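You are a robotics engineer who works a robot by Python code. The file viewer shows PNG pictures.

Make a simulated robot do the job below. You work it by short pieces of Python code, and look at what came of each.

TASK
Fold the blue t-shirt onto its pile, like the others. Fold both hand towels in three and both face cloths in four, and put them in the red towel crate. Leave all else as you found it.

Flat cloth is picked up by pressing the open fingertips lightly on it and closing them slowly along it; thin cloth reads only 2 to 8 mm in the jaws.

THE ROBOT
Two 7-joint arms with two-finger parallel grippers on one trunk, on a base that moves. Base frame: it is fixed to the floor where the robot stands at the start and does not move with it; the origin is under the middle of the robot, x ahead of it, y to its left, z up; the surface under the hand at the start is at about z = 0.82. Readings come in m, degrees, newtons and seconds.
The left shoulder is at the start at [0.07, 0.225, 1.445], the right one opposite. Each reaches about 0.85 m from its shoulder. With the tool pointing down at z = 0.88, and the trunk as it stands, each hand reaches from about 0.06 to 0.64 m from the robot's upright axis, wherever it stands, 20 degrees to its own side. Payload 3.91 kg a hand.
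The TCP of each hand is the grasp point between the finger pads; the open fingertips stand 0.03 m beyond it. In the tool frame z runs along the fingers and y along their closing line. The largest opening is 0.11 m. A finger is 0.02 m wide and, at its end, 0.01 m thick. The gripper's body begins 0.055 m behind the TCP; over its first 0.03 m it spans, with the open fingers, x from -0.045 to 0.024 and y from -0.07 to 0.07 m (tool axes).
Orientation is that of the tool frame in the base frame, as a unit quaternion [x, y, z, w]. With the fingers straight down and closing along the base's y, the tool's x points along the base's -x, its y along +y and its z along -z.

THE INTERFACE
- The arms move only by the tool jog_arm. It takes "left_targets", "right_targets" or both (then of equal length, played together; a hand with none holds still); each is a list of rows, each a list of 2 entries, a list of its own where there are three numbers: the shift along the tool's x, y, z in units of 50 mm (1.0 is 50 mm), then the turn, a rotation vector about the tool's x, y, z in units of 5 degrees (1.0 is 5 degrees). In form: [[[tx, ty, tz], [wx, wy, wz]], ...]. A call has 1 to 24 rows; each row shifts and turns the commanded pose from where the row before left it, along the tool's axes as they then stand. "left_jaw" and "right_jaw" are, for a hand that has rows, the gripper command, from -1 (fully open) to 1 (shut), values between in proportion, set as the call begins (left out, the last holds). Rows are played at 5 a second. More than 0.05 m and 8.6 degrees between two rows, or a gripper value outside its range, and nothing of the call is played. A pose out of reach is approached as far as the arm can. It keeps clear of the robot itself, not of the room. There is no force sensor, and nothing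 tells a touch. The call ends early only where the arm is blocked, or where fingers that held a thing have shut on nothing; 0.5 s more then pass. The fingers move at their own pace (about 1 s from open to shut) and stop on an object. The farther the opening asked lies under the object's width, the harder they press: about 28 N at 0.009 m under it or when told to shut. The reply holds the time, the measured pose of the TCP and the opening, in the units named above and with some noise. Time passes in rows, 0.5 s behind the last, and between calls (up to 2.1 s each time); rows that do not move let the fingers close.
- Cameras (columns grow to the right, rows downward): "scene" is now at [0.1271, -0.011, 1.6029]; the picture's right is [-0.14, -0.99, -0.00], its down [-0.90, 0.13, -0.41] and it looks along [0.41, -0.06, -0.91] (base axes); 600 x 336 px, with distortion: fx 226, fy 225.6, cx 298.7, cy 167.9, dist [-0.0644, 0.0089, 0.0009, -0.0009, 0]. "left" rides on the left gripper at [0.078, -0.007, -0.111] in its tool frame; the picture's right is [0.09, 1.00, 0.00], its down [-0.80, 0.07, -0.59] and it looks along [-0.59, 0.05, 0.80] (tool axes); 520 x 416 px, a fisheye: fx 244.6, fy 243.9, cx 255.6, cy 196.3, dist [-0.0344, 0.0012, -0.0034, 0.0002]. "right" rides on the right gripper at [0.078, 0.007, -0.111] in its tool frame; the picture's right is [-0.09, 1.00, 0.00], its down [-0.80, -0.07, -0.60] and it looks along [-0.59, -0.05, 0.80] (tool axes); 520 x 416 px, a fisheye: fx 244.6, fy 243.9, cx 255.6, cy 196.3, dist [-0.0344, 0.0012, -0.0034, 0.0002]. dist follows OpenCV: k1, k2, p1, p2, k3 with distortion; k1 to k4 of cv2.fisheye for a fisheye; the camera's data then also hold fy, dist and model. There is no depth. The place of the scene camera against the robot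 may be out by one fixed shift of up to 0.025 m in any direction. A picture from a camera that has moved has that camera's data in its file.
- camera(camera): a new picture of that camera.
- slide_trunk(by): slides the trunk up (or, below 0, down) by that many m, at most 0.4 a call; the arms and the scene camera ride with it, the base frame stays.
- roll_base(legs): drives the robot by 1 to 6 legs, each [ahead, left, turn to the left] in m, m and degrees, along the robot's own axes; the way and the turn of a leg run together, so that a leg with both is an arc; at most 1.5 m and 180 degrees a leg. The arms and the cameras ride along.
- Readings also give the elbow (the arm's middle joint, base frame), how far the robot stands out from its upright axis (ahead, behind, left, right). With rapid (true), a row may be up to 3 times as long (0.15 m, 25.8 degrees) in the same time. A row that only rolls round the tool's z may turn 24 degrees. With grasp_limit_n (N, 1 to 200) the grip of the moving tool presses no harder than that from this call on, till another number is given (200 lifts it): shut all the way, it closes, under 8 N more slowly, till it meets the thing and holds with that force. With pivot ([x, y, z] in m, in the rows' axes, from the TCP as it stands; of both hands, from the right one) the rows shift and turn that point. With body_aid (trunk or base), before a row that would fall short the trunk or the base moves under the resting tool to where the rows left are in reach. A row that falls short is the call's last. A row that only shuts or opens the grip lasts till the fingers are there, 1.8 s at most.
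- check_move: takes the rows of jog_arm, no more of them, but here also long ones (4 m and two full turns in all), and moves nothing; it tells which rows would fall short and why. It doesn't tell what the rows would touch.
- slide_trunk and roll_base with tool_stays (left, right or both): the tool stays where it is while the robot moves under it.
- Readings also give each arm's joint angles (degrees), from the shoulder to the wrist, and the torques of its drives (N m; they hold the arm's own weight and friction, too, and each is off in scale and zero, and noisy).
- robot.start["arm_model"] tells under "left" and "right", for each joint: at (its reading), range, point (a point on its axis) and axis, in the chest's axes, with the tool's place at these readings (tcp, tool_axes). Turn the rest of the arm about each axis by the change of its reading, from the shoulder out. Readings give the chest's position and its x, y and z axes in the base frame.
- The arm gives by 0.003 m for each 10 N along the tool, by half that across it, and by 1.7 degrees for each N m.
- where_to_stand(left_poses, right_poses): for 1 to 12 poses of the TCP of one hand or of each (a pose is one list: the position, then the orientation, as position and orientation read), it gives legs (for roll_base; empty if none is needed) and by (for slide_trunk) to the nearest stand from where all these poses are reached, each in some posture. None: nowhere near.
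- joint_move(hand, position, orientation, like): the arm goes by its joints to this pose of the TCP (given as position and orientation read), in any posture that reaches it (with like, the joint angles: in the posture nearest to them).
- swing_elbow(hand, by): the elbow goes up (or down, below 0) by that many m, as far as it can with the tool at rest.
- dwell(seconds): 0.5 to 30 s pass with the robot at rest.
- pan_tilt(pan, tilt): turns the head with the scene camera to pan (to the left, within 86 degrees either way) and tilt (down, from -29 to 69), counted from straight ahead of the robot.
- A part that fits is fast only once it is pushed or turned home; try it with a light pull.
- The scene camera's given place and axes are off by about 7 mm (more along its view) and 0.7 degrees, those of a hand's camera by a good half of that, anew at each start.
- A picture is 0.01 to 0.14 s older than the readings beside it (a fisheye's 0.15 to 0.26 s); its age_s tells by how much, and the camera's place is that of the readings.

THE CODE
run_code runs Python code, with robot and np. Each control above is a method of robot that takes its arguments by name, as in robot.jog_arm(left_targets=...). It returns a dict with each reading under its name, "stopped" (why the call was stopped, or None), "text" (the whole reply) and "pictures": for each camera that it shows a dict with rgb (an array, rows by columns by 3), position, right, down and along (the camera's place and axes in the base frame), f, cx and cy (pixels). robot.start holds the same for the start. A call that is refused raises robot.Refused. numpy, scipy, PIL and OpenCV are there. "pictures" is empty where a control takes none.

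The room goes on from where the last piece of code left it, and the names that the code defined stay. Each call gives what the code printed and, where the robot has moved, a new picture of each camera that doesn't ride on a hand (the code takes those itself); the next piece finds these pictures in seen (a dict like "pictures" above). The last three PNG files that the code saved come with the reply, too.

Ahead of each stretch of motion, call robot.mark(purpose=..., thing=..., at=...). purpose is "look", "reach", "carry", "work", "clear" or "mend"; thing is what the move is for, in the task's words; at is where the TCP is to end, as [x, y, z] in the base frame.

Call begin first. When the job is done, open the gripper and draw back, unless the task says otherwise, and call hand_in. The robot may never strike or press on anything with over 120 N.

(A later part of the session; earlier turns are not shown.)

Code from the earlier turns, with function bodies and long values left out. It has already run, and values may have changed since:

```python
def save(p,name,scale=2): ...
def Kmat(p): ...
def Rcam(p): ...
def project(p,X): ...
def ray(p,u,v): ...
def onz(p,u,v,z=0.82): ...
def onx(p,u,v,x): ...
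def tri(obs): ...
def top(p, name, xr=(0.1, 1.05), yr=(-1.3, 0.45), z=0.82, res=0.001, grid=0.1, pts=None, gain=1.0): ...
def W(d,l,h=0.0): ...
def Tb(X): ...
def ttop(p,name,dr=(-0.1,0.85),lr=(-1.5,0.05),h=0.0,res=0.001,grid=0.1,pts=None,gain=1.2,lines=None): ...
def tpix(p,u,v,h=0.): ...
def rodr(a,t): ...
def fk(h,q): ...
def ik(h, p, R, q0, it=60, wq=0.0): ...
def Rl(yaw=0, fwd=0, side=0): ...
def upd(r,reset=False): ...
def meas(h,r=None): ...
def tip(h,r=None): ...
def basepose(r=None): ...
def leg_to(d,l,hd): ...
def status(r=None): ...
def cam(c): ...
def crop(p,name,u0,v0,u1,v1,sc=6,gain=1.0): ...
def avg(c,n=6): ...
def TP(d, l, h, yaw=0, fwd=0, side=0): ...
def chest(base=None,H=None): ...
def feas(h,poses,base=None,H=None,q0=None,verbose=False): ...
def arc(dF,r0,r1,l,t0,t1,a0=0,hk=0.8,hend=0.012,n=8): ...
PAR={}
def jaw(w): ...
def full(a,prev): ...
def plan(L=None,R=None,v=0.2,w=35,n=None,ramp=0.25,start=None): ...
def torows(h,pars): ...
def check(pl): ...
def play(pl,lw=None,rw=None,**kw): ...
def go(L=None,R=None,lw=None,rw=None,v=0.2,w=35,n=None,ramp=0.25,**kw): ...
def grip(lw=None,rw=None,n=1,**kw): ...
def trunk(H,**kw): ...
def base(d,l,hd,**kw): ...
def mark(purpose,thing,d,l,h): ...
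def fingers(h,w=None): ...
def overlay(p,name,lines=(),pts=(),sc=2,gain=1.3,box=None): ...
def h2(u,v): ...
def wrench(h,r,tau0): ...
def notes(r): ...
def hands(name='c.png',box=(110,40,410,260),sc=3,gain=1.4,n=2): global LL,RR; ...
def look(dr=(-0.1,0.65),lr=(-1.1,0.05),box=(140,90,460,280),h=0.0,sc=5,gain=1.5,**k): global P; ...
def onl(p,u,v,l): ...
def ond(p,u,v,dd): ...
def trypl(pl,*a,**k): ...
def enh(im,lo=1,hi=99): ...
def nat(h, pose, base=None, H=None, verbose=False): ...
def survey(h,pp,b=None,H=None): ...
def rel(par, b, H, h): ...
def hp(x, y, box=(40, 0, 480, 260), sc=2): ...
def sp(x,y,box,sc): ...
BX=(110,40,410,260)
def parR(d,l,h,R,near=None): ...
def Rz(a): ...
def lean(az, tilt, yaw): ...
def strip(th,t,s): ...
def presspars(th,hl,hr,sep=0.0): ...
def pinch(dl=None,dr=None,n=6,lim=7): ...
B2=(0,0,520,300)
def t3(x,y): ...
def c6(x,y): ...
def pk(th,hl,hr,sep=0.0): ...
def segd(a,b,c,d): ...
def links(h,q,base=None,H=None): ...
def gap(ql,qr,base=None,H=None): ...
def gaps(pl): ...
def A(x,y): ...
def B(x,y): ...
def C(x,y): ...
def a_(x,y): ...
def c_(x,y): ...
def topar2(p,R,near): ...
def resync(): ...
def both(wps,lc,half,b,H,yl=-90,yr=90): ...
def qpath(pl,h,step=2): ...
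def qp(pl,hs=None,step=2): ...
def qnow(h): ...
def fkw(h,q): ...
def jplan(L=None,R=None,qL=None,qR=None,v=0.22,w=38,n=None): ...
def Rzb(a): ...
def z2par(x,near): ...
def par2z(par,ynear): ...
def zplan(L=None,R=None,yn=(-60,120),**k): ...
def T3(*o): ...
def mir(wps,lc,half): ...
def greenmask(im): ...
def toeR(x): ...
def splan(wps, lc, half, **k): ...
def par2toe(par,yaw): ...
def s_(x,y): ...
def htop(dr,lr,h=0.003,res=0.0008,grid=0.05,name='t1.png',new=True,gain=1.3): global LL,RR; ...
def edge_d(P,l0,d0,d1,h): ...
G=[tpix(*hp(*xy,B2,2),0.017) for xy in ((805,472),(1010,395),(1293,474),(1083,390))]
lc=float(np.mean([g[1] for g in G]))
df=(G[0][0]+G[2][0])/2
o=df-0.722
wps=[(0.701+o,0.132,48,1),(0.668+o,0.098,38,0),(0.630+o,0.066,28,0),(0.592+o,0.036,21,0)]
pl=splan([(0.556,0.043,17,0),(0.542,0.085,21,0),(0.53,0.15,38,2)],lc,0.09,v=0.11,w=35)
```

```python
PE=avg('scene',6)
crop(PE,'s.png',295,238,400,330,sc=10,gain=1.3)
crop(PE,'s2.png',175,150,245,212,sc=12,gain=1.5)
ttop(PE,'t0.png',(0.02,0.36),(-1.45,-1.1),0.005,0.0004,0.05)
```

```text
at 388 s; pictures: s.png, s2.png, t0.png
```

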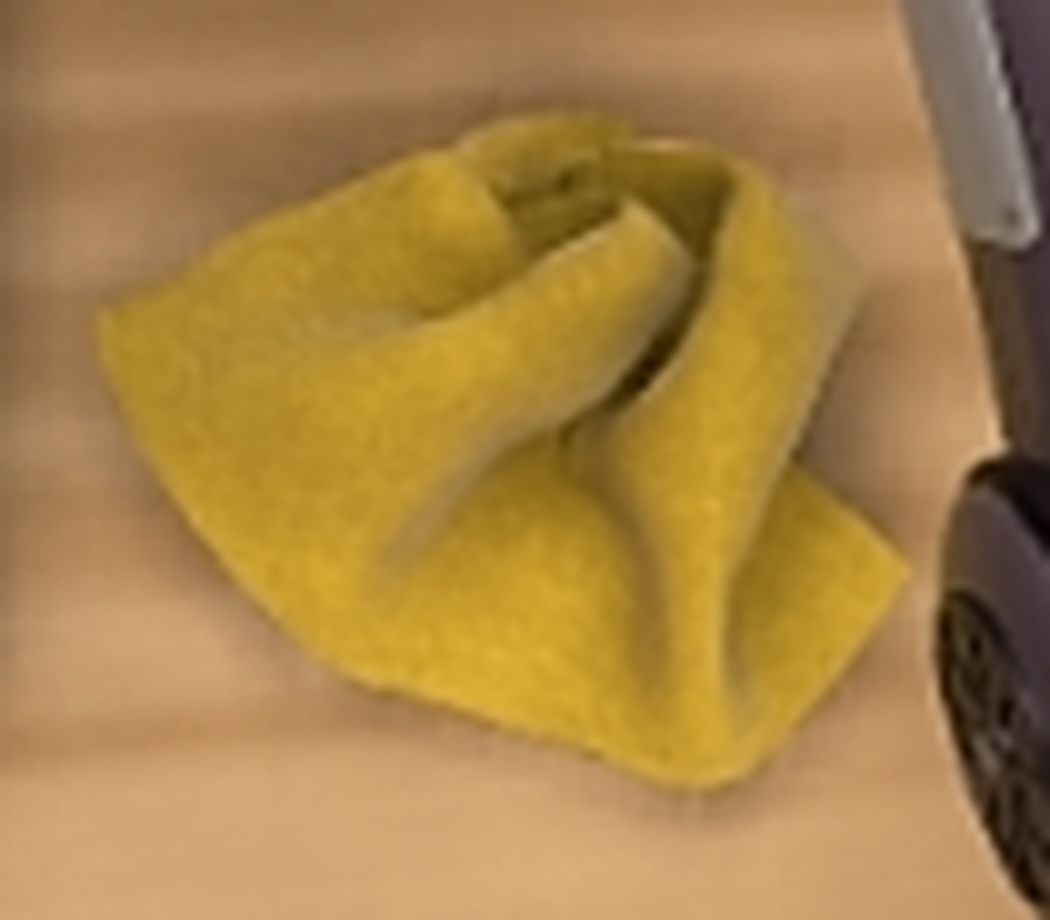

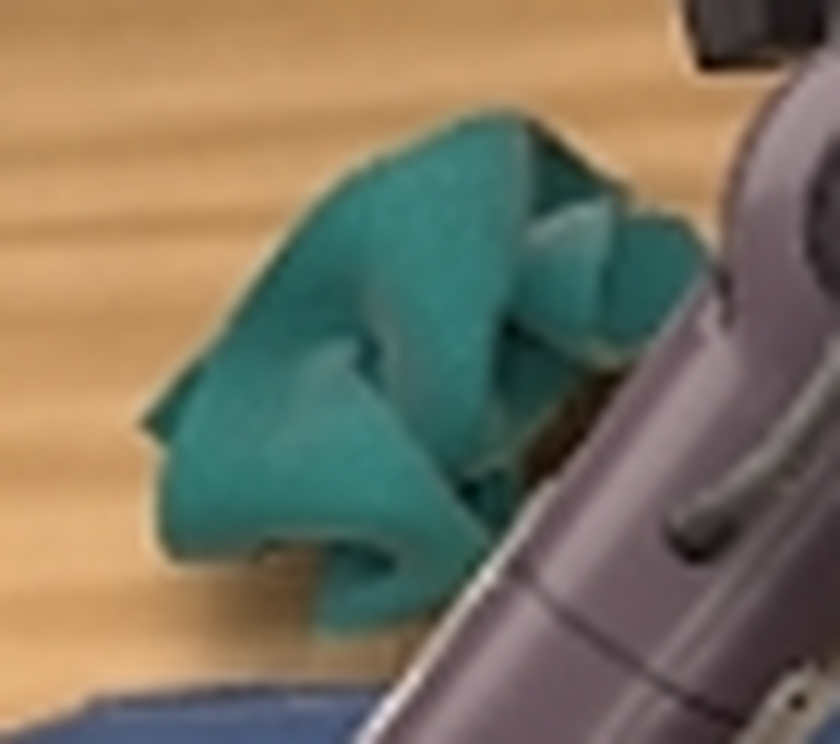

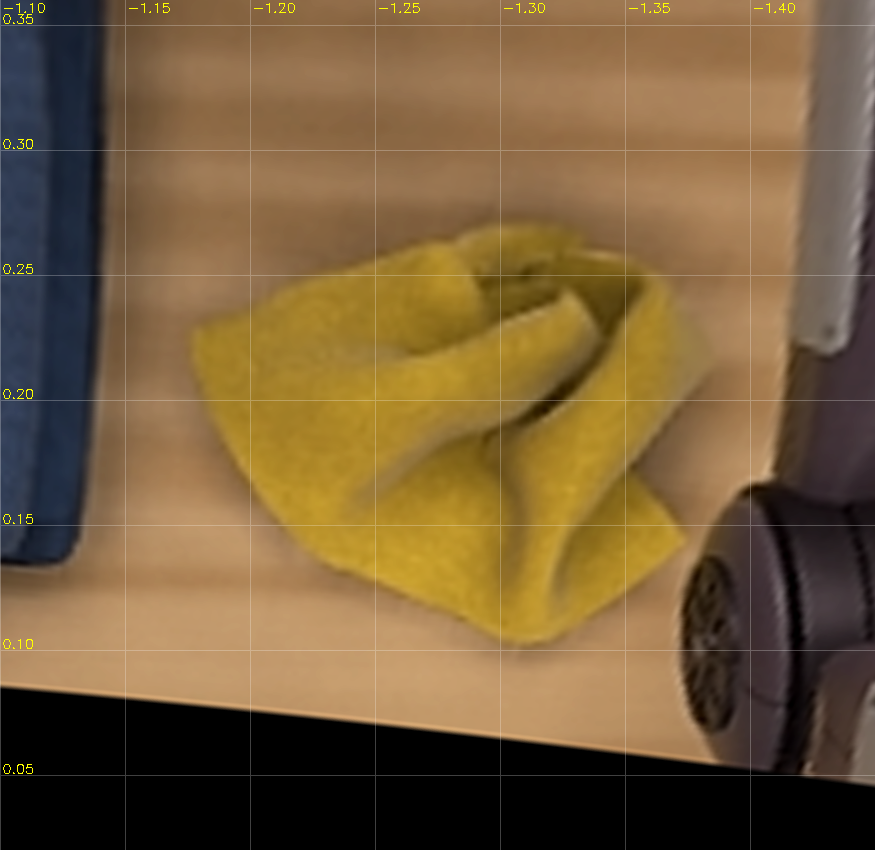

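```python
pa=(0.200,-1.215,0.002,-161,0,-3); pb=(0.142,-1.358,0.002,123,3,2)
for b,H in ((basepose(),1.42),((-0.123,-1.13,-20),1.42),((-0.25,-1.22,-3),1.42)):
    survey('left',[pa,(0.22,-1.15,0.33,-90,35,0)],b,H); survey('right',[pb,(0.22,-1.39,0.33,90,35,0)],b,H)
    print('gap',gap(nat('left',TP(*pa),b,H)[1],nat('right',TP(*pb),b,H)[1],b,H))
```

```text
(np.float64(-0.12289058429830485), np.float64(-1.130304115842644), np.float64(-5.500000000000002)) 1.42 left err [0. 7.] q1 [10. 27.] q3 [-48. -71.] q4 [ 76. 138.] q5 [-43.  -0.] q6 [ -73. -113.] q7 [-65. -13.] elb [[0.03, -0.92, 0.31], [0.11, -0.82, 0.35]]
(np.float64(-0.12289058429830485), np.float64(-1.130304115842644), np.float64(-5.500000000000002)) 1.42 right err [ 0. 41.] q1 [-17.  29.] q3 [-20. -30.] q4 [102. 142.] q5 [-51. -82.] q6 [-59. -32.] q7 [-49.  48.] elb [[-0.15, -1.51, 0.35], [-0.04, -1.65, 0.52]]
gap 0.006547289302021808
(-0.123, -1.13, -20) 1.42 left err [ 0. 29.] q1 [ 5. 22.] q3 [-40. -65.] q4 [ 85. 142.] q5 [-51.  -0.] q6 [ -71. -113.] q7 [-51.  -3.] elb [[0.07, -0.9, 0.31], [0.17, -0.82, 0.37]]
(-0.123, -1.13, -20) 1.42 right err [0. 0.] q1 [-4.  1.] q3 [-29. -38.] q4 [ 94. 142.] q5 [-54.  62.] q6 [-66. -97.] q7 [ -58. -123.] elb [[-0.17, -1.46, 0.32], [-0.16, -1.48, 0.33]]
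gap 0.006552734550007697
(-0.25, -1.22, -3) 1.42 left err [0. 0.] q1 [24.  6.] q3 [-38. -24.] q4 [ 60. 130.] q5 [-54. -28.] q6 [ -64. -101.] q7 [-72. -35.] elb [[-0.03, -0.99, 0.33], [-0.12, -0.96, 0.31]]
(-0.25, -1.22, -3) 1.42 right err [0. 0.] q1 [ 4. -2.] q3 [-24.  -8.] q4 [ 83. 132.] q5 [-50. -27.] q6 [-70. -96.] q7 [-54. -59.] elb [[-0.16, -1.51, 0.31], [-0.19, -1.45, 0.3]]
gap 0.006577873446700827
at 388 s; pictures: none, as the robot has not moved
```

```python
mark('reach','yellow face cloth',0.2,-1.215,0.002)
base(-0.25,-1.2,-8)
trunk(1.40,tool_stays='both')
upd(robot.pan_tilt(pan=0,tilt=62))
resync(); status()
def EP(d,l,h,az,hand,tilt=0,out=0):
    # pinch pose: az = direction (deg from +d, to the left positive) of the inner finger; tilt>0: outer finger lower; out>0: body leans to the camera's side
    y0=-90 if hand=='left' else 90
    x=toeR((0,0,0,y0,tilt,-out if hand=='left' else out))
    R=Rzb(az)@TP(*x)[1]
    return topar2(W(d,l,h)-0.03*R[:,2],R,(0,0,0,y0+az,0,0))
pa=EP(0.197,-1.213,0.08,-71,'left',3,12); pb=EP(0.138,-1.36,0.08,33,'right',3,14)
print(np.round(pa,2),np.round(pb,2))
pl=plan(L=[pa],R=[pb],v=0.2,w=38); qp(pl); gaps(pl); check(pl)
```

```text
t 393.8 base [-0.246 -1.199 -7.7  ] H 1.3974 head [0.0, 62.0]
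left tip [ 0.402  -1.2322  0.1485] err mm [0. 0. 0.] w 0.0358 q [24.0, 6.2, -39.0, 79.0, 12.8, -64.6, -58.2] elbow [-0.01 -0.98  0.31] tau [15.96, -4.43, 2.84, 9.25, 0.53, 0.48, 0.05]
right tip [ 0.3951 -1.4131  0.1495] err mm [0. 0. 0.] w 0.0357 q [19.5, 8.4, -19.2, 81.2, -12.1, -58.7, -62.8] elbow [-0.1  -1.48  0.3 ] tau [14.56, -0.81, 2.28, 7.65, 0.41, 0.48, -0.03]
[ 2.000e-01 -1.210e+00  8.000e-02 -1.607e+02 -1.036e+01 -6.780e+00] [ 1.4000e-01 -1.3600e+00  8.0000e-02  1.2277e+02 -5.1200e+00  1.3380e+01]
left maxerr 0.0006
  q3 [-38 -34 -26 -19 -11  -4  -1] 0
  q4 [79 82 84 85 85 83 82] 82
  q5 [ 11   3  -8 -18 -27 -33 -35] -35
  q6 [ -65  -71  -79  -86  -93 -100 -102] -102
  q7 [ -59  -65  -74  -85  -97 -109 -114] -113
right maxerr 0.0009
  q3 [-19 -14  -7   1   8  14  14] 13
  q4 [81 85 89 92 94 95 96] 95
  q5 [-13 -21 -31 -40 -46 -49 -45] -45
  q6 [ -59  -66  -75  -85  -94 -101 -104] -103
  q7 [-63 -65 -68 -75 -83 -92 -99] -99
gap [0.095 0.093 0.078 0.064 0.052 0.041 0.037] q [   8.  -16.   -1.   82.  -35. -102. -114.] [  -1.  -21.   14.   96.  -45. -104.  -99.]
check 13 rows: every row is in reach
at 394 s; pictures: scene
```

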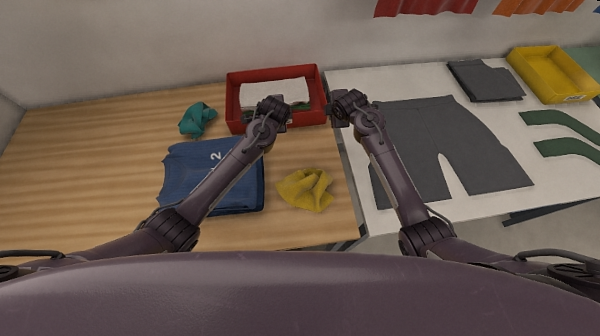

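```python
pa=EP(0.197,-1.208,0.065,-68,'left',3,8); pb=EP(0.136,-1.364,0.065,33,'right',3,10)
mid=lambda a,b,dh: tuple((np.array(a)+np.array(b))/2+np.array([0,0,dh,0,0,0]))
pl=plan(L=[mid(PAR['left'],pa,0.02),pa],R=[mid(PAR['right'],pb,0.02),pb],v=0.2,w=38); qp(pl); gaps(pl); trypl(pl,0.045,0.04)
status()
hands('c.png',B2,2,gain=1.1)
htop((0.05,0.3),(-1.43,-1.12),0.004,res=0.0004,gain=1.1,new=False)
```

```text
left maxerr 0.0005
  q3 [-38 -34 -28 -21 -14  -8  -6] -6
  q4 [79 83 87 89 88 86 84] 84
  q5 [ 11   4  -7 -16 -24 -30 -33] -32
  q6 [-65 -72 -80 -87 -92 -96 -97] -96
  q7 [ -59  -65  -74  -84  -95 -106 -110] -110
right maxerr 0.0006
  q3 [-19 -15  -8  -1   4   8   9] 9
  q4 [81 87 92 95 97 96 95] 95
  q5 [-13 -21 -30 -38 -43 -47 -48] -48
  q6 [-60 -67 -77 -86 -93 -97 -99] -98
  q7 [-63 -65 -69 -75 -82 -90 -92] -92
gap [0.095 0.094 0.079 0.065 0.053 0.043 0.04 ] q [   6.  -12.   -6.   84.  -33.  -97. -110.] [ -3. -16.   9.  95. -48. -99. -92.]
check 13 rows: every row is in reach
t 400.1 base [-0.246 -1.199 -7.7  ] H 1.4 head [0.0, 62.0]
left tip [ 0.1969 -1.2082  0.0655] err mm [-0.2 -0.2  0.5] w 0.0449 q [64.3, 21.5, -95.1, 77.2, -67.8, -12.0, -7.8] elbow [ 0.12 -0.93  0.45] tau [18.19, -1.89, 6.62, 2.7, 0.13, 0.09, 0.1]
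right tip [ 0.1358 -1.3649  0.0645] err mm [-0.1 -0.8 -0.5] w 0.0398 q [-6.8, -9.4, -4.7, 98.9, -2.9, -96.4, -124.3] elbow [-0.22 -1.38  0.28] tau [7.12, -3.22, -1.52, 7.06, -0.22, -0.03, -0.06]
at 400 s; pictures: scene, t1.png
```

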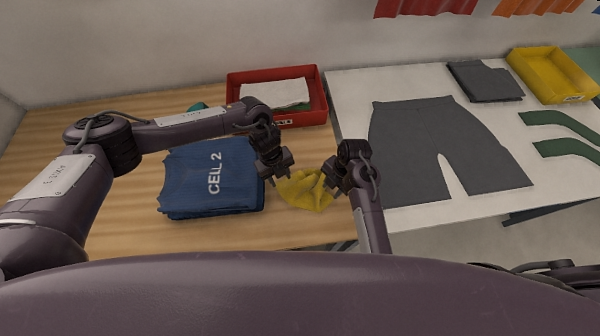

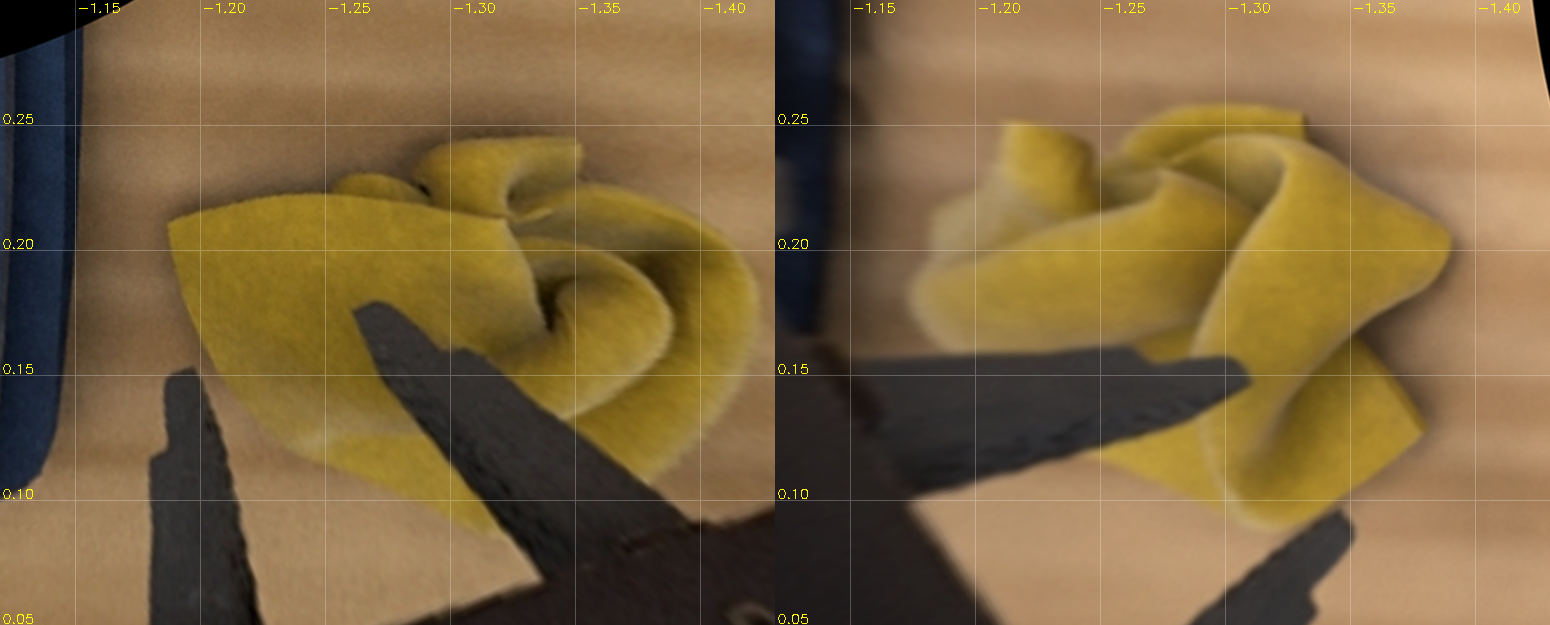

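View /workdir/runs/start0/c.png

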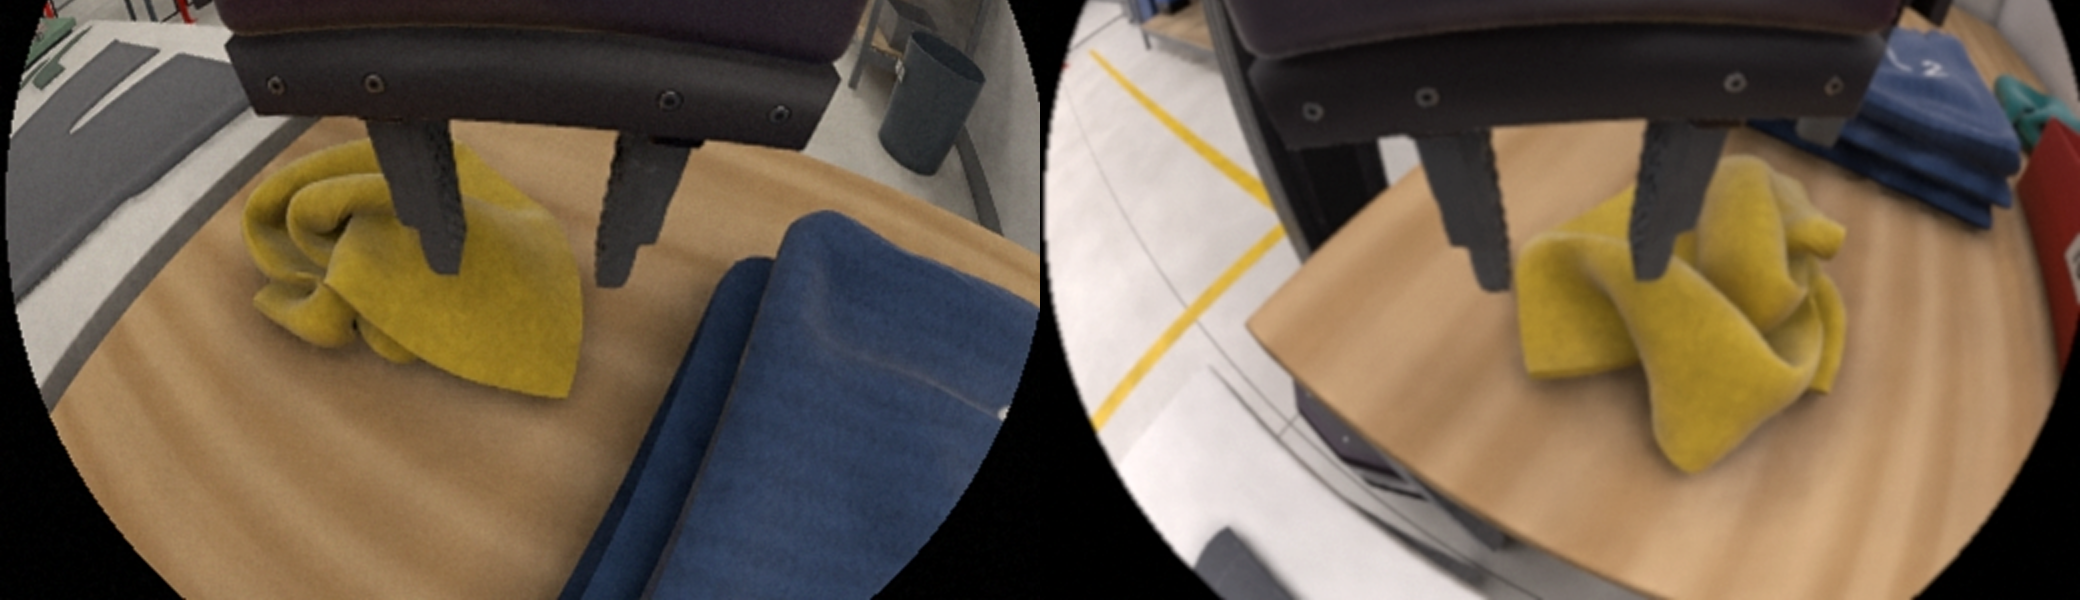

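```python
na=np.array([0.30,-0.954]); nb=np.array([0.818,0.575])
ca=np.array([0.1955,-1.210]); cb=np.array([0.1325,-1.360])
L=[EP(*ca,0.03,-72,'left',3,8),EP(*ca,0.012,-72,'left',3,8),EP(*ca,0.006,-72,'left',3,8),EP(*ca,0.001,-72,'left',3,8)]
R=[EP(*(cb-0.016*nb),0.035,35,'right',3,10),EP(*(cb-0.016*nb),0.011,35,'right',3,10),EP(*(cb-0.002*nb),0.007,35,'right',3,10),EP(*cb,0.0012,35,'right',3,10)]
pl=plan(L=L,R=R,v=0.055); qp(pl); trypl(pl)
status()
hands('c.png',BX,3,gain=1.1)
```

```text
left maxerr 0.0002
  q3 [ -95  -97  -98  -99 -100] -99
  q4 [76 72 69 66 64] 63
  q5 [-67 -65 -63 -62 -61] -60
  q6 [-11 -11 -10 -10 -10] -9
  q7 [ -9 -13 -16 -17 -18] -18
right maxerr 0.0001
  q3 [-4 -3 -3 -2 -4] -3
  q4 [98 98 95 92 88] 87
  q5 [-3 -4 -4 -4 -4] -3
  q6 [-96 -94 -91 -88 -87] -86
  q7 [-125 -126 -127 -127 -126] -126
check 10 rows: every row is in reach
t 402.3 base [-0.246 -1.199 -7.7  ] H 1.4004 head [0.0, 62.0]
left tip [ 0.196  -1.2115  0.0059] err mm [ 0.4 -1.4  4.9] w 0.0449 q [59.8, 16.1, -98.9, 65.0, -60.8, -10.3, -18.2] elbow [ 0.11 -0.96  0.43] tau [13.63, -0.82, 3.71, 2.21, -0.04, -0.09, 0.02]
right tip [ 0.1313 -1.3614  0.0031] err mm [-1.3 -1.2  1.9] w 0.0394 q [-6.1, -8.7, -3.8, 88.4, -4.7, -86.6, -125.0] elbow [-0.21 -1.38  0.28] tau [5.9, -2.77, -1.17, 5.48, -0.27, 0.2, -0.04]
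at 402 s; pictures: scene, c.png
```

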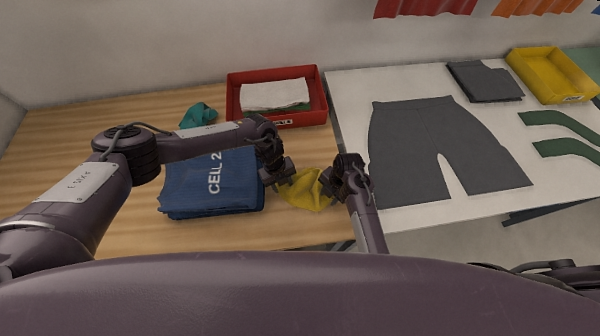

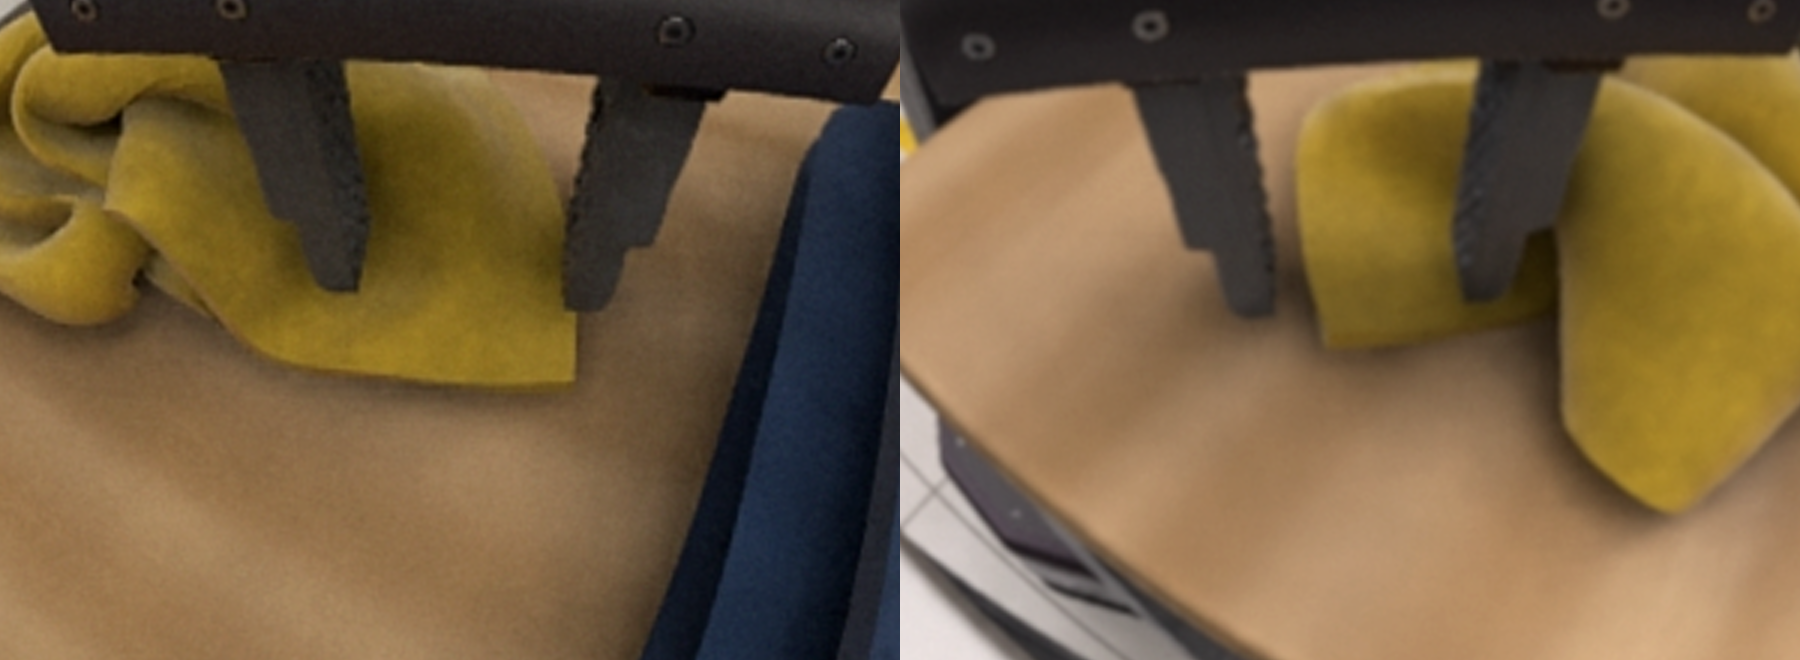

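```python
pinch((*(0.018*na),0.0008),(*(0.011*nb),0.0005))
status()
hands('c.png',BX,3,gain=1.1)
```

```text
t 406.7 base [-0.246 -1.199 -7.7  ] H 1.4001 head [0.0, 62.0]
left tip [ 0.201  -1.227   0.0057] err mm [0.1 0.3 3.9] w 0.0124 q [60.0, 12.6, -98.7, 60.9, -61.4, -9.5, -18.4] elbow [ 0.11 -0.97  0.43] tau [14.83, -3.56, 4.69, 2.51, 0.82, 0.01, 0.07]
right tip [ 0.1406 -1.3553  0.0039] err mm [-0.9 -1.6  2.2] w 0.0058 q [-4.3, -9.2, -4.0, 86.6, -5.0, -86.9, -124.6] elbow [-0.2  -1.38  0.28] tau [6.98, -3.22, -1.58, 5.09, -0.13, 0.28, -0.01]
at 407 s; pictures: scene, c.png
```

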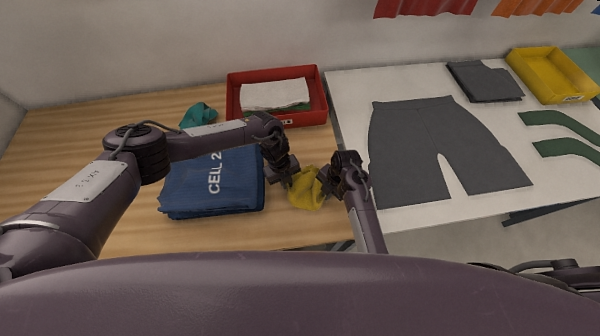

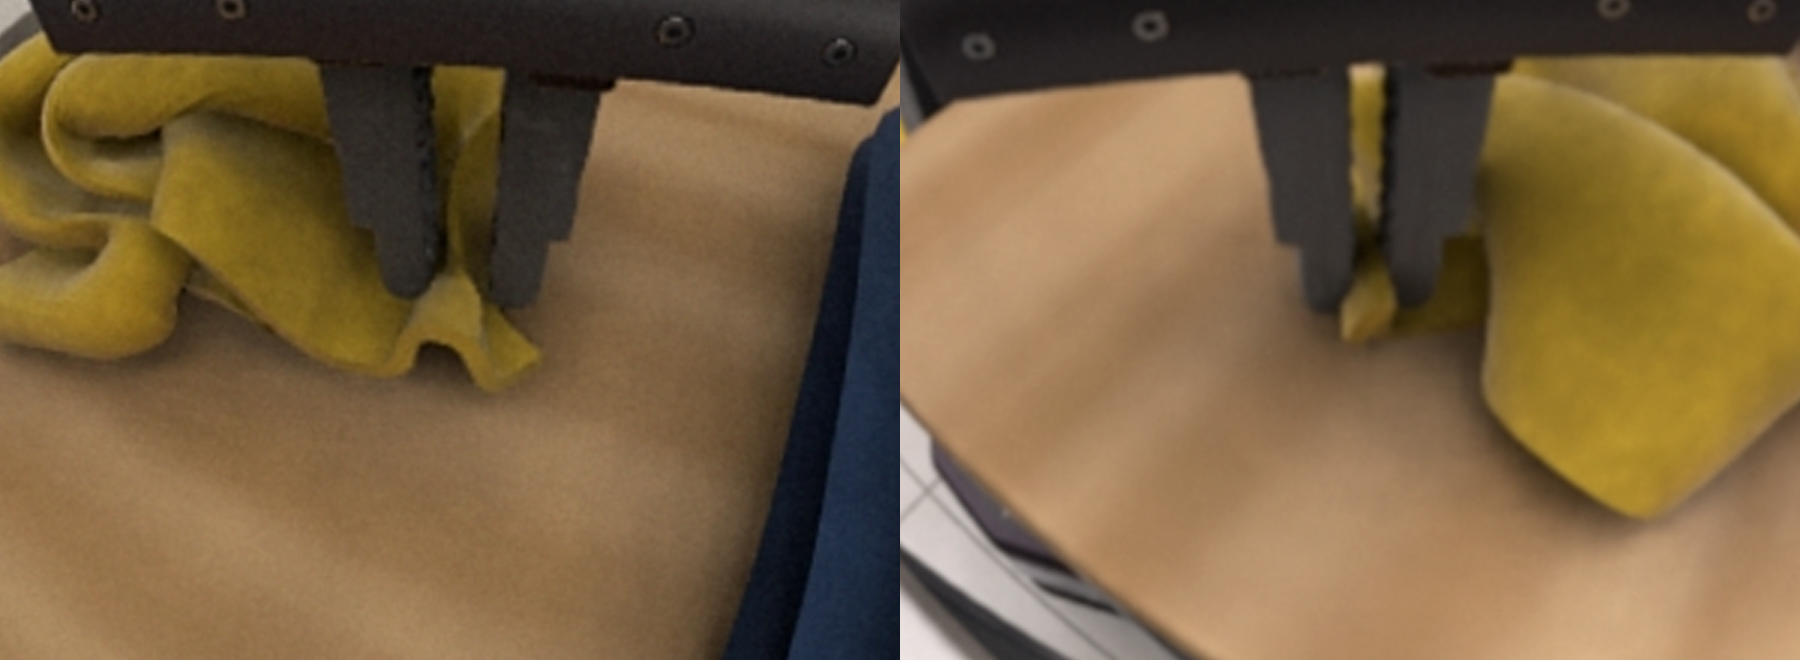

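```python
def relp(x,y,h,fwd,hand,toe=0):
    bd,bl,hd=basepose(); c,s=np.cos(np.radians(hd)),np.sin(np.radians(hd))
    return EP(bd+c*x-s*y,bl+s*x+c*y,h,hd,hand,fwd,toe)
L=[EP(0.205,-1.222,0.06,-62,'left',5,8),EP(0.245,-1.185,0.19,-30,'left',20,6),relp(0.56,0.11,0.36,45,'left',4)]
R=[EP(0.147,-1.357,0.06,30,'right',5,10),EP(0.205,-1.372,0.19,8,'right',20,7),relp(0.56,-0.11,0.36,45,'right',4)]
pl=plan(L=L,R=R,v=0.18,w=35); qp(pl); gaps(pl); check(pl)
```

```text
left maxerr 0.0007
  q3 [-98 -93 -88 -83 -80 -76 -74 -74] -73
  q4 [ 61  74  88 100 108 114 117 117] 116
  q5 [-62 -65 -66 -65 -67 -71 -76 -78] -77
  q6 [ -9 -13 -17 -23 -29 -36 -43 -46] -45
  q7 [-18  -5   9  22  35  47  57  61] 60
right maxerr 0.0009
  q3 [ -4  -3  -5  -7  -9 -15 -22 -25] -25
  q4 [ 87  97 106 112 117 121 122 122] 122
  q5 [-5 -3  0  3  7 11 14 15] 14
  q6 [-87 -93 -96 -94 -93 -91 -89 -88] -88
  q7 [-124 -122 -117 -111 -104  -93  -82  -78] -77
gap [0.01  0.032 0.067 0.107 0.135 0.151 0.147 0.144] q [ 77.  43. -74. 117. -78. -46.  61.] [ 14.  11. -25. 122.  15. -88. -78.]
check 15 rows: every row is in reach
at 407 s; pictures: scene
```

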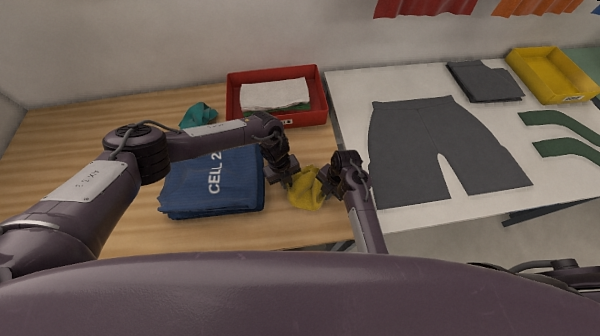

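```python
mark('carry','yellow face cloth',0.324,-1.165,0.36)
grip(0,0,grasp_limit_n=30)
trypl(pl); status()
r=robot.swing_elbow(hand='left',by=-0.28); upd(r); notes(r) if False else None
print(r['text'][:300]); resync(); status()
P=avg('scene',2); crop(P,'s.png',200,40,400,220,sc=5,gain=1.3)
hands('c.png',(0,0,520,416),2,gain=1.1)
```

```text
check 15 rows: every row is in reach
t 413.5 base [-0.246 -1.199 -7.7  ] H 1.3999 head [0.0, 62.0]
left tip [ 0.3236 -1.1664  0.3608] err mm [-0.1 -1.   0.7] w 0.007 q [84.4, 44.1, -82.0, 118.8, -74.9, -43.2, 64.6] elbow [ 0.11 -0.82  0.56] tau [15.92, -0.2, 8.22, 0.84, 0.67, -0.57, 0.04]
right tip [ 0.2932 -1.3839  0.3602] err mm [-1.  -0.6  0.2] w 0.0056 q [84.8, 44.1, -82.4, 118.8, -74.6, -42.6, 64.1] elbow [-0.01 -1.66  0.56] tau [14.29, 0.05, 8.03, 0.09, 0.57, -0.64, -0.08]
time: 414.6
left_position: [0.4484, -0.8958, 1.2014]
left_orientation: [0.758, 0.527, 0.195, 0.331]
left_grip_width: 0.007
left_joint angles: [69.3, 41.5, -64.4, 117.5, -83.4, -49.1, 60.0]
left_joint torques: [17.05, -0.41, 7.46, 2.09, 0.68, -0.69, 0.09]
left_elbow: [0.313, -0.535, 1.324]
left hand 
t 414.6 base [-0.246 -1.199 -7.7  ] H 1.3998 head [0.0, 62.0]
left tip [ 0.3243 -1.1661  0.3603] err mm [0. 0. 0.] w 0.007 q [69.3, 41.5, -64.4, 117.5, -83.4, -49.1, 60.0] elbow [ 0.1  -0.83  0.5 ] tau [17.05, -0.41, 7.46, 2.09, 0.68, -0.69, 0.09]
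right tip [ 0.2932 -1.3838  0.3598] err mm [0. 0. 0.] w 0.0056 q [84.7, 44.1, -82.3, 118.8, -74.6, -42.6, 64.0] elbow [-0.01 -1.66  0.56] tau [14.6, 1.0, 7.67, 0.12, 0.53, -0.69, -0.01]
at 415 s; pictures: scene, s.png
```

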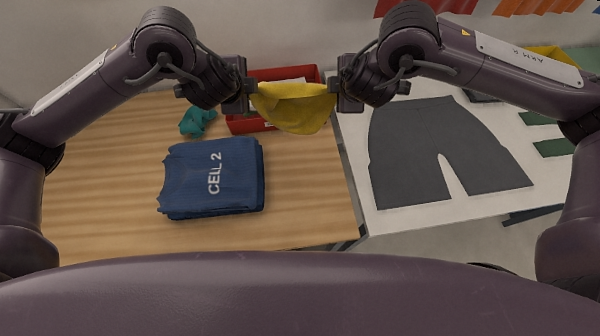

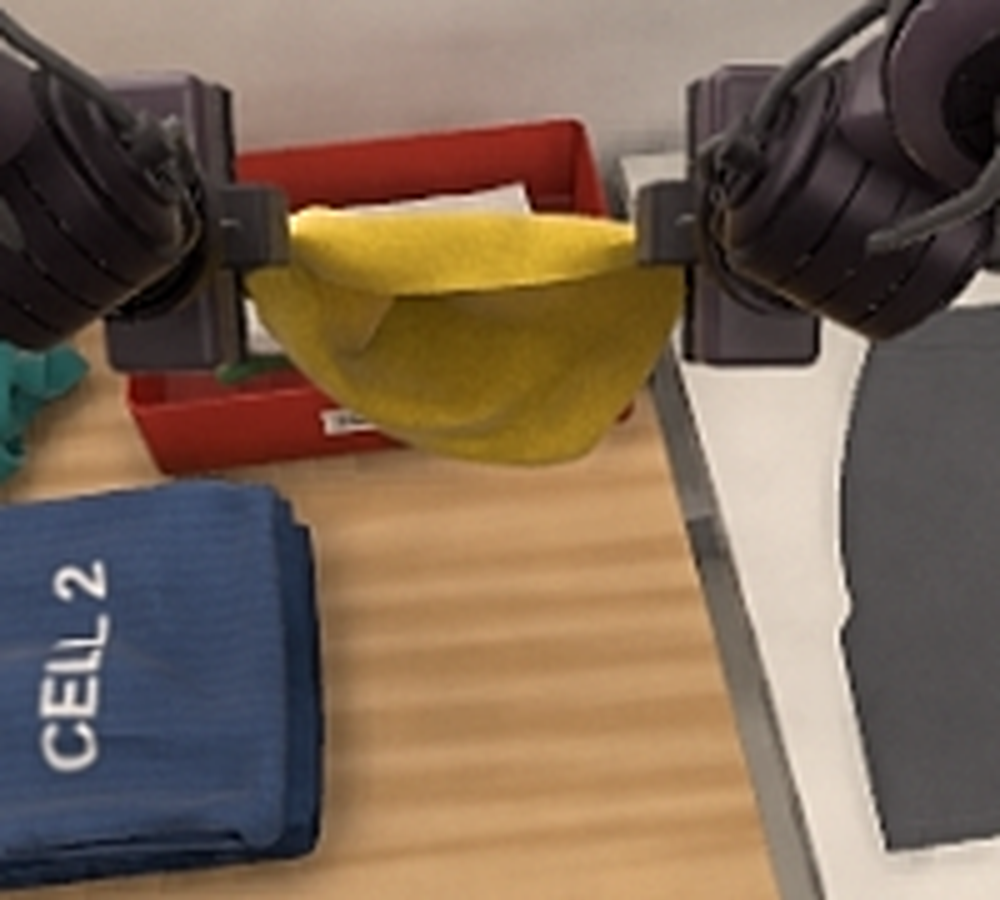

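View /workdir/runs/start0/c.png

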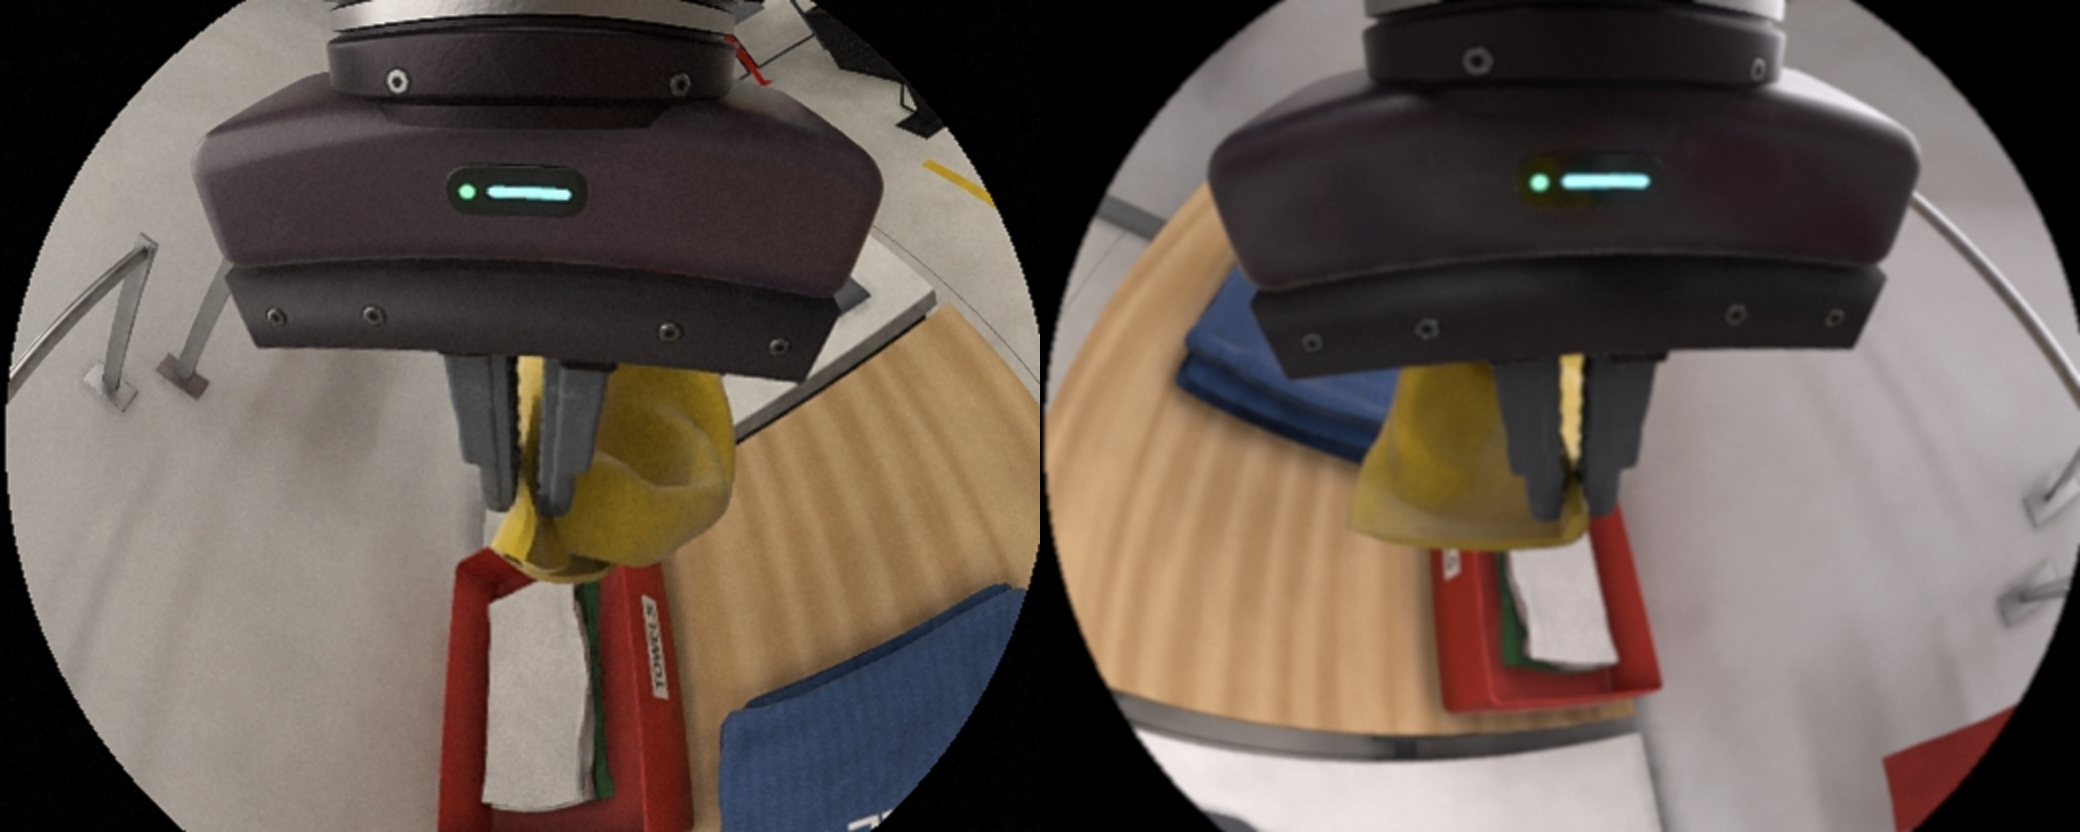

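```python
hands('c.png',(130,100,390,250),4,gain=1.3,n=4)
P=avg('scene',6); crop(P,'s.png',235,70,350,145,sc=12,gain=1.4)
```

```text
at 415 s; pictures: s.png
```

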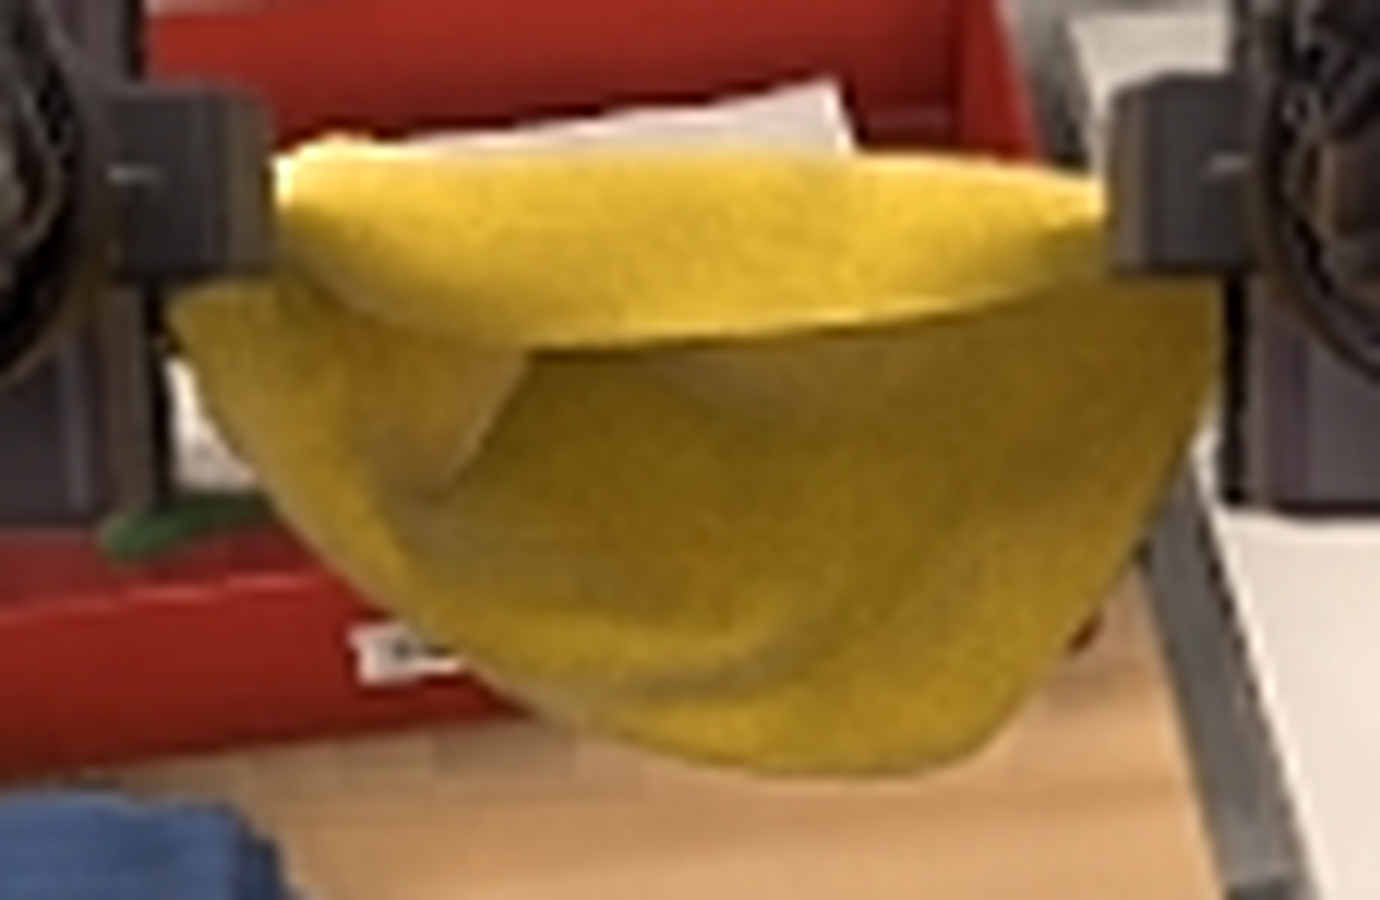

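View /workdir/runs/start0/c.png

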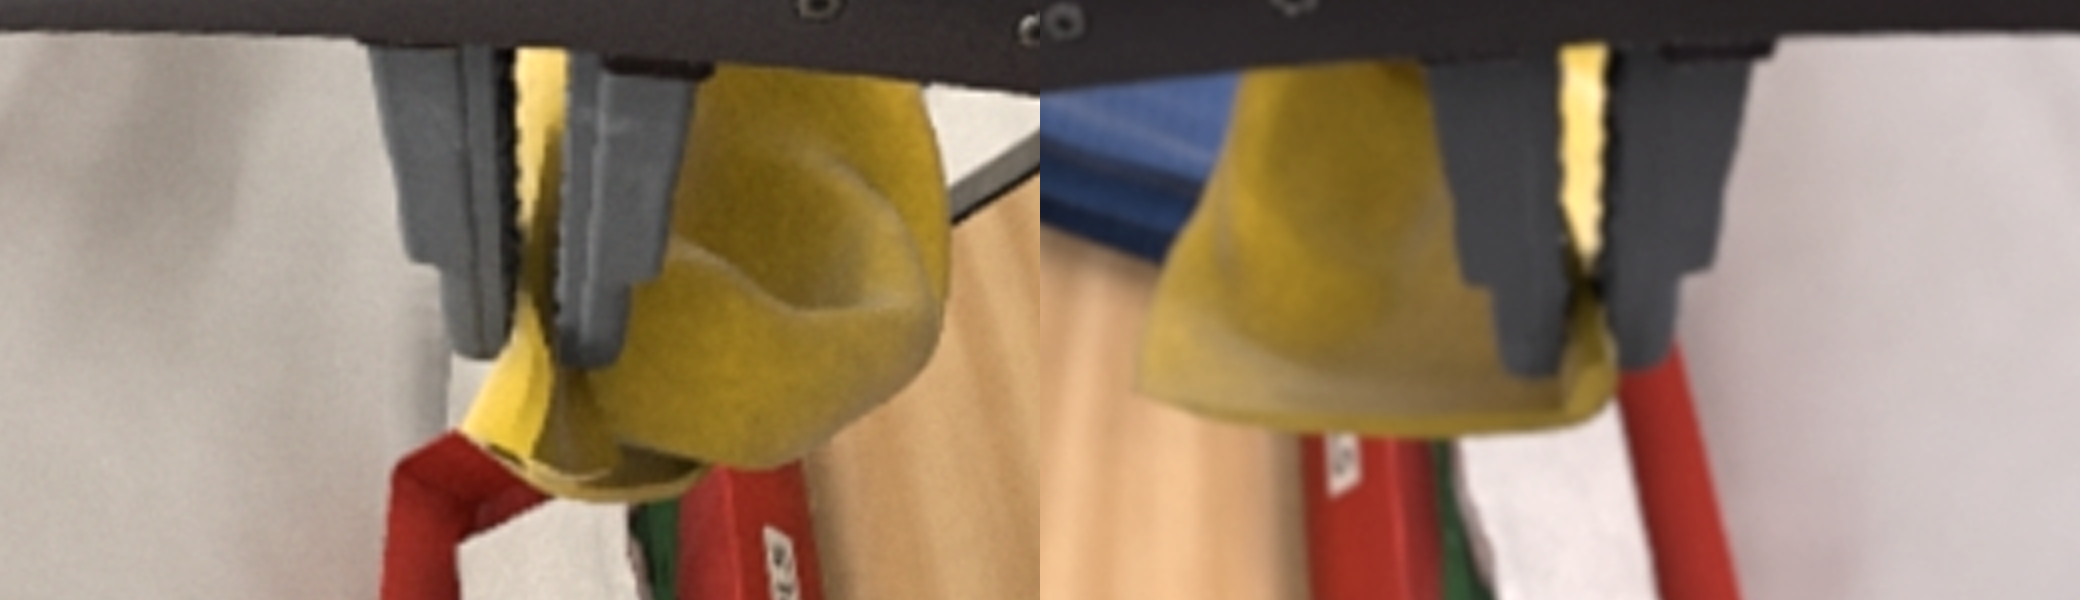

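```python
bx=(130,100,390,250)
def s_(x,y): return (P,235+(x+.5)/12-.5,70+(y+.5)/12-.5)
o=hp(1140,395,bx,4)
for xy in ((980,760),(850,778),(600,735),(400,610)):
    print(xy,T3(o,s_(*xy)))
o=hp(940,310,bx,4)
for xy in ((980,760),(850,778),(600,735),(400,610)):
    print(xy,T3(o,s_(*xy)))
print(Tb(P['position']),PAR)
```

```text
(980, 760) (array([ 0.2855, -1.3251,  0.1927]), [[-0.2, 0.1], [0.1, 0.1]])
(850, 778) (array([ 0.308 , -1.2996,  0.1507]), [[-3.8, 1.6], [0.9, 1.7]])
(600, 735) (array([ 0.3549, -1.2481,  0.0858]), [[-13.7, 7.5], [4.8, 6.9]])
(400, 610) (array([ 0.3779, -1.2168,  0.0867]), [[-24.6, 19.2], [12.0, 13.0]])
(980, 760) (array([ 0.3349, -1.3333,  0.1063]), [[6.5, 2.6], [-1.8, 3.4]])
(850, 778) (array([ 0.318 , -1.2969,  0.1422]), [[1.7, 0.6], [-0.4, 0.8]])
(600, 735) (array([ 0.2921, -1.2334,  0.2185]), [[-3.8, -1.1], [0.6, -1.6]])
(400, 610) (array([ 0.2794, -1.1903,  0.2815]), [[-0.8, -0.2], [0.1, -0.3]])
[-0.11124763 -1.21769749  0.7422    ] {'left': array([   0.32429774,   -1.16606866,    0.36025623, -104.62297748,
         43.59516127,  -13.30452178]), 'right': array([ 0.29324907, -1.38378481,  0.35976803, 83.5253531 , 44.91903276,
       -1.85984607])}
at 415 s; pictures: none, as the robot has not moved
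```

```python
mark('mend','yellow face cloth',0.33,-1.12,0.41)
trunk(1.445); resync()
x=np.array(PAR['left']); x2=x.copy(); x2[1]+=0.03; x2[2]+=0.01
pl=plan(L=[tuple(x),tuple(x2)],n=6) if False else plan(L=[tuple(x2)],n=7)
trypl(pl,0.06,None)
status()
P=avg('scene',2); crop(P,'s.png',220,50,400,220,sc=6,gain=1.3)
hands('c.png',(0,0,520,416),2,gain=1.1)
```

```text
check 7 rows: every row is in reach
t 418.4 base [-0.246 -1.199 -7.7  ] H 1.4434 head [0.0, 62.0]
left tip [ 0.3241 -1.1365  0.4157] err mm [-0.3 -0.4  0.8] w 0.0601 q [81.1, 50.0, -75.8, 121.5, -76.0, -41.0, 60.2] elbow [ 0.09 -0.8   0.6 ] tau [14.63, -0.72, 7.74, 0.42, 0.72, -0.57, 0.03]
right tip [ 0.2934 -1.384   0.4051] err mm [-0.1 -0.   0.7] w 0.0057 q [85.4, 44.1, -82.7, 118.9, -74.7, -42.3, 64.4] elbow [-0.01 -1.66  0.61] tau [15.0, -0.07, 7.75, 0.16, 0.7, -0.8, -0.04]
at 420 s; pictures: scene, s.png
```

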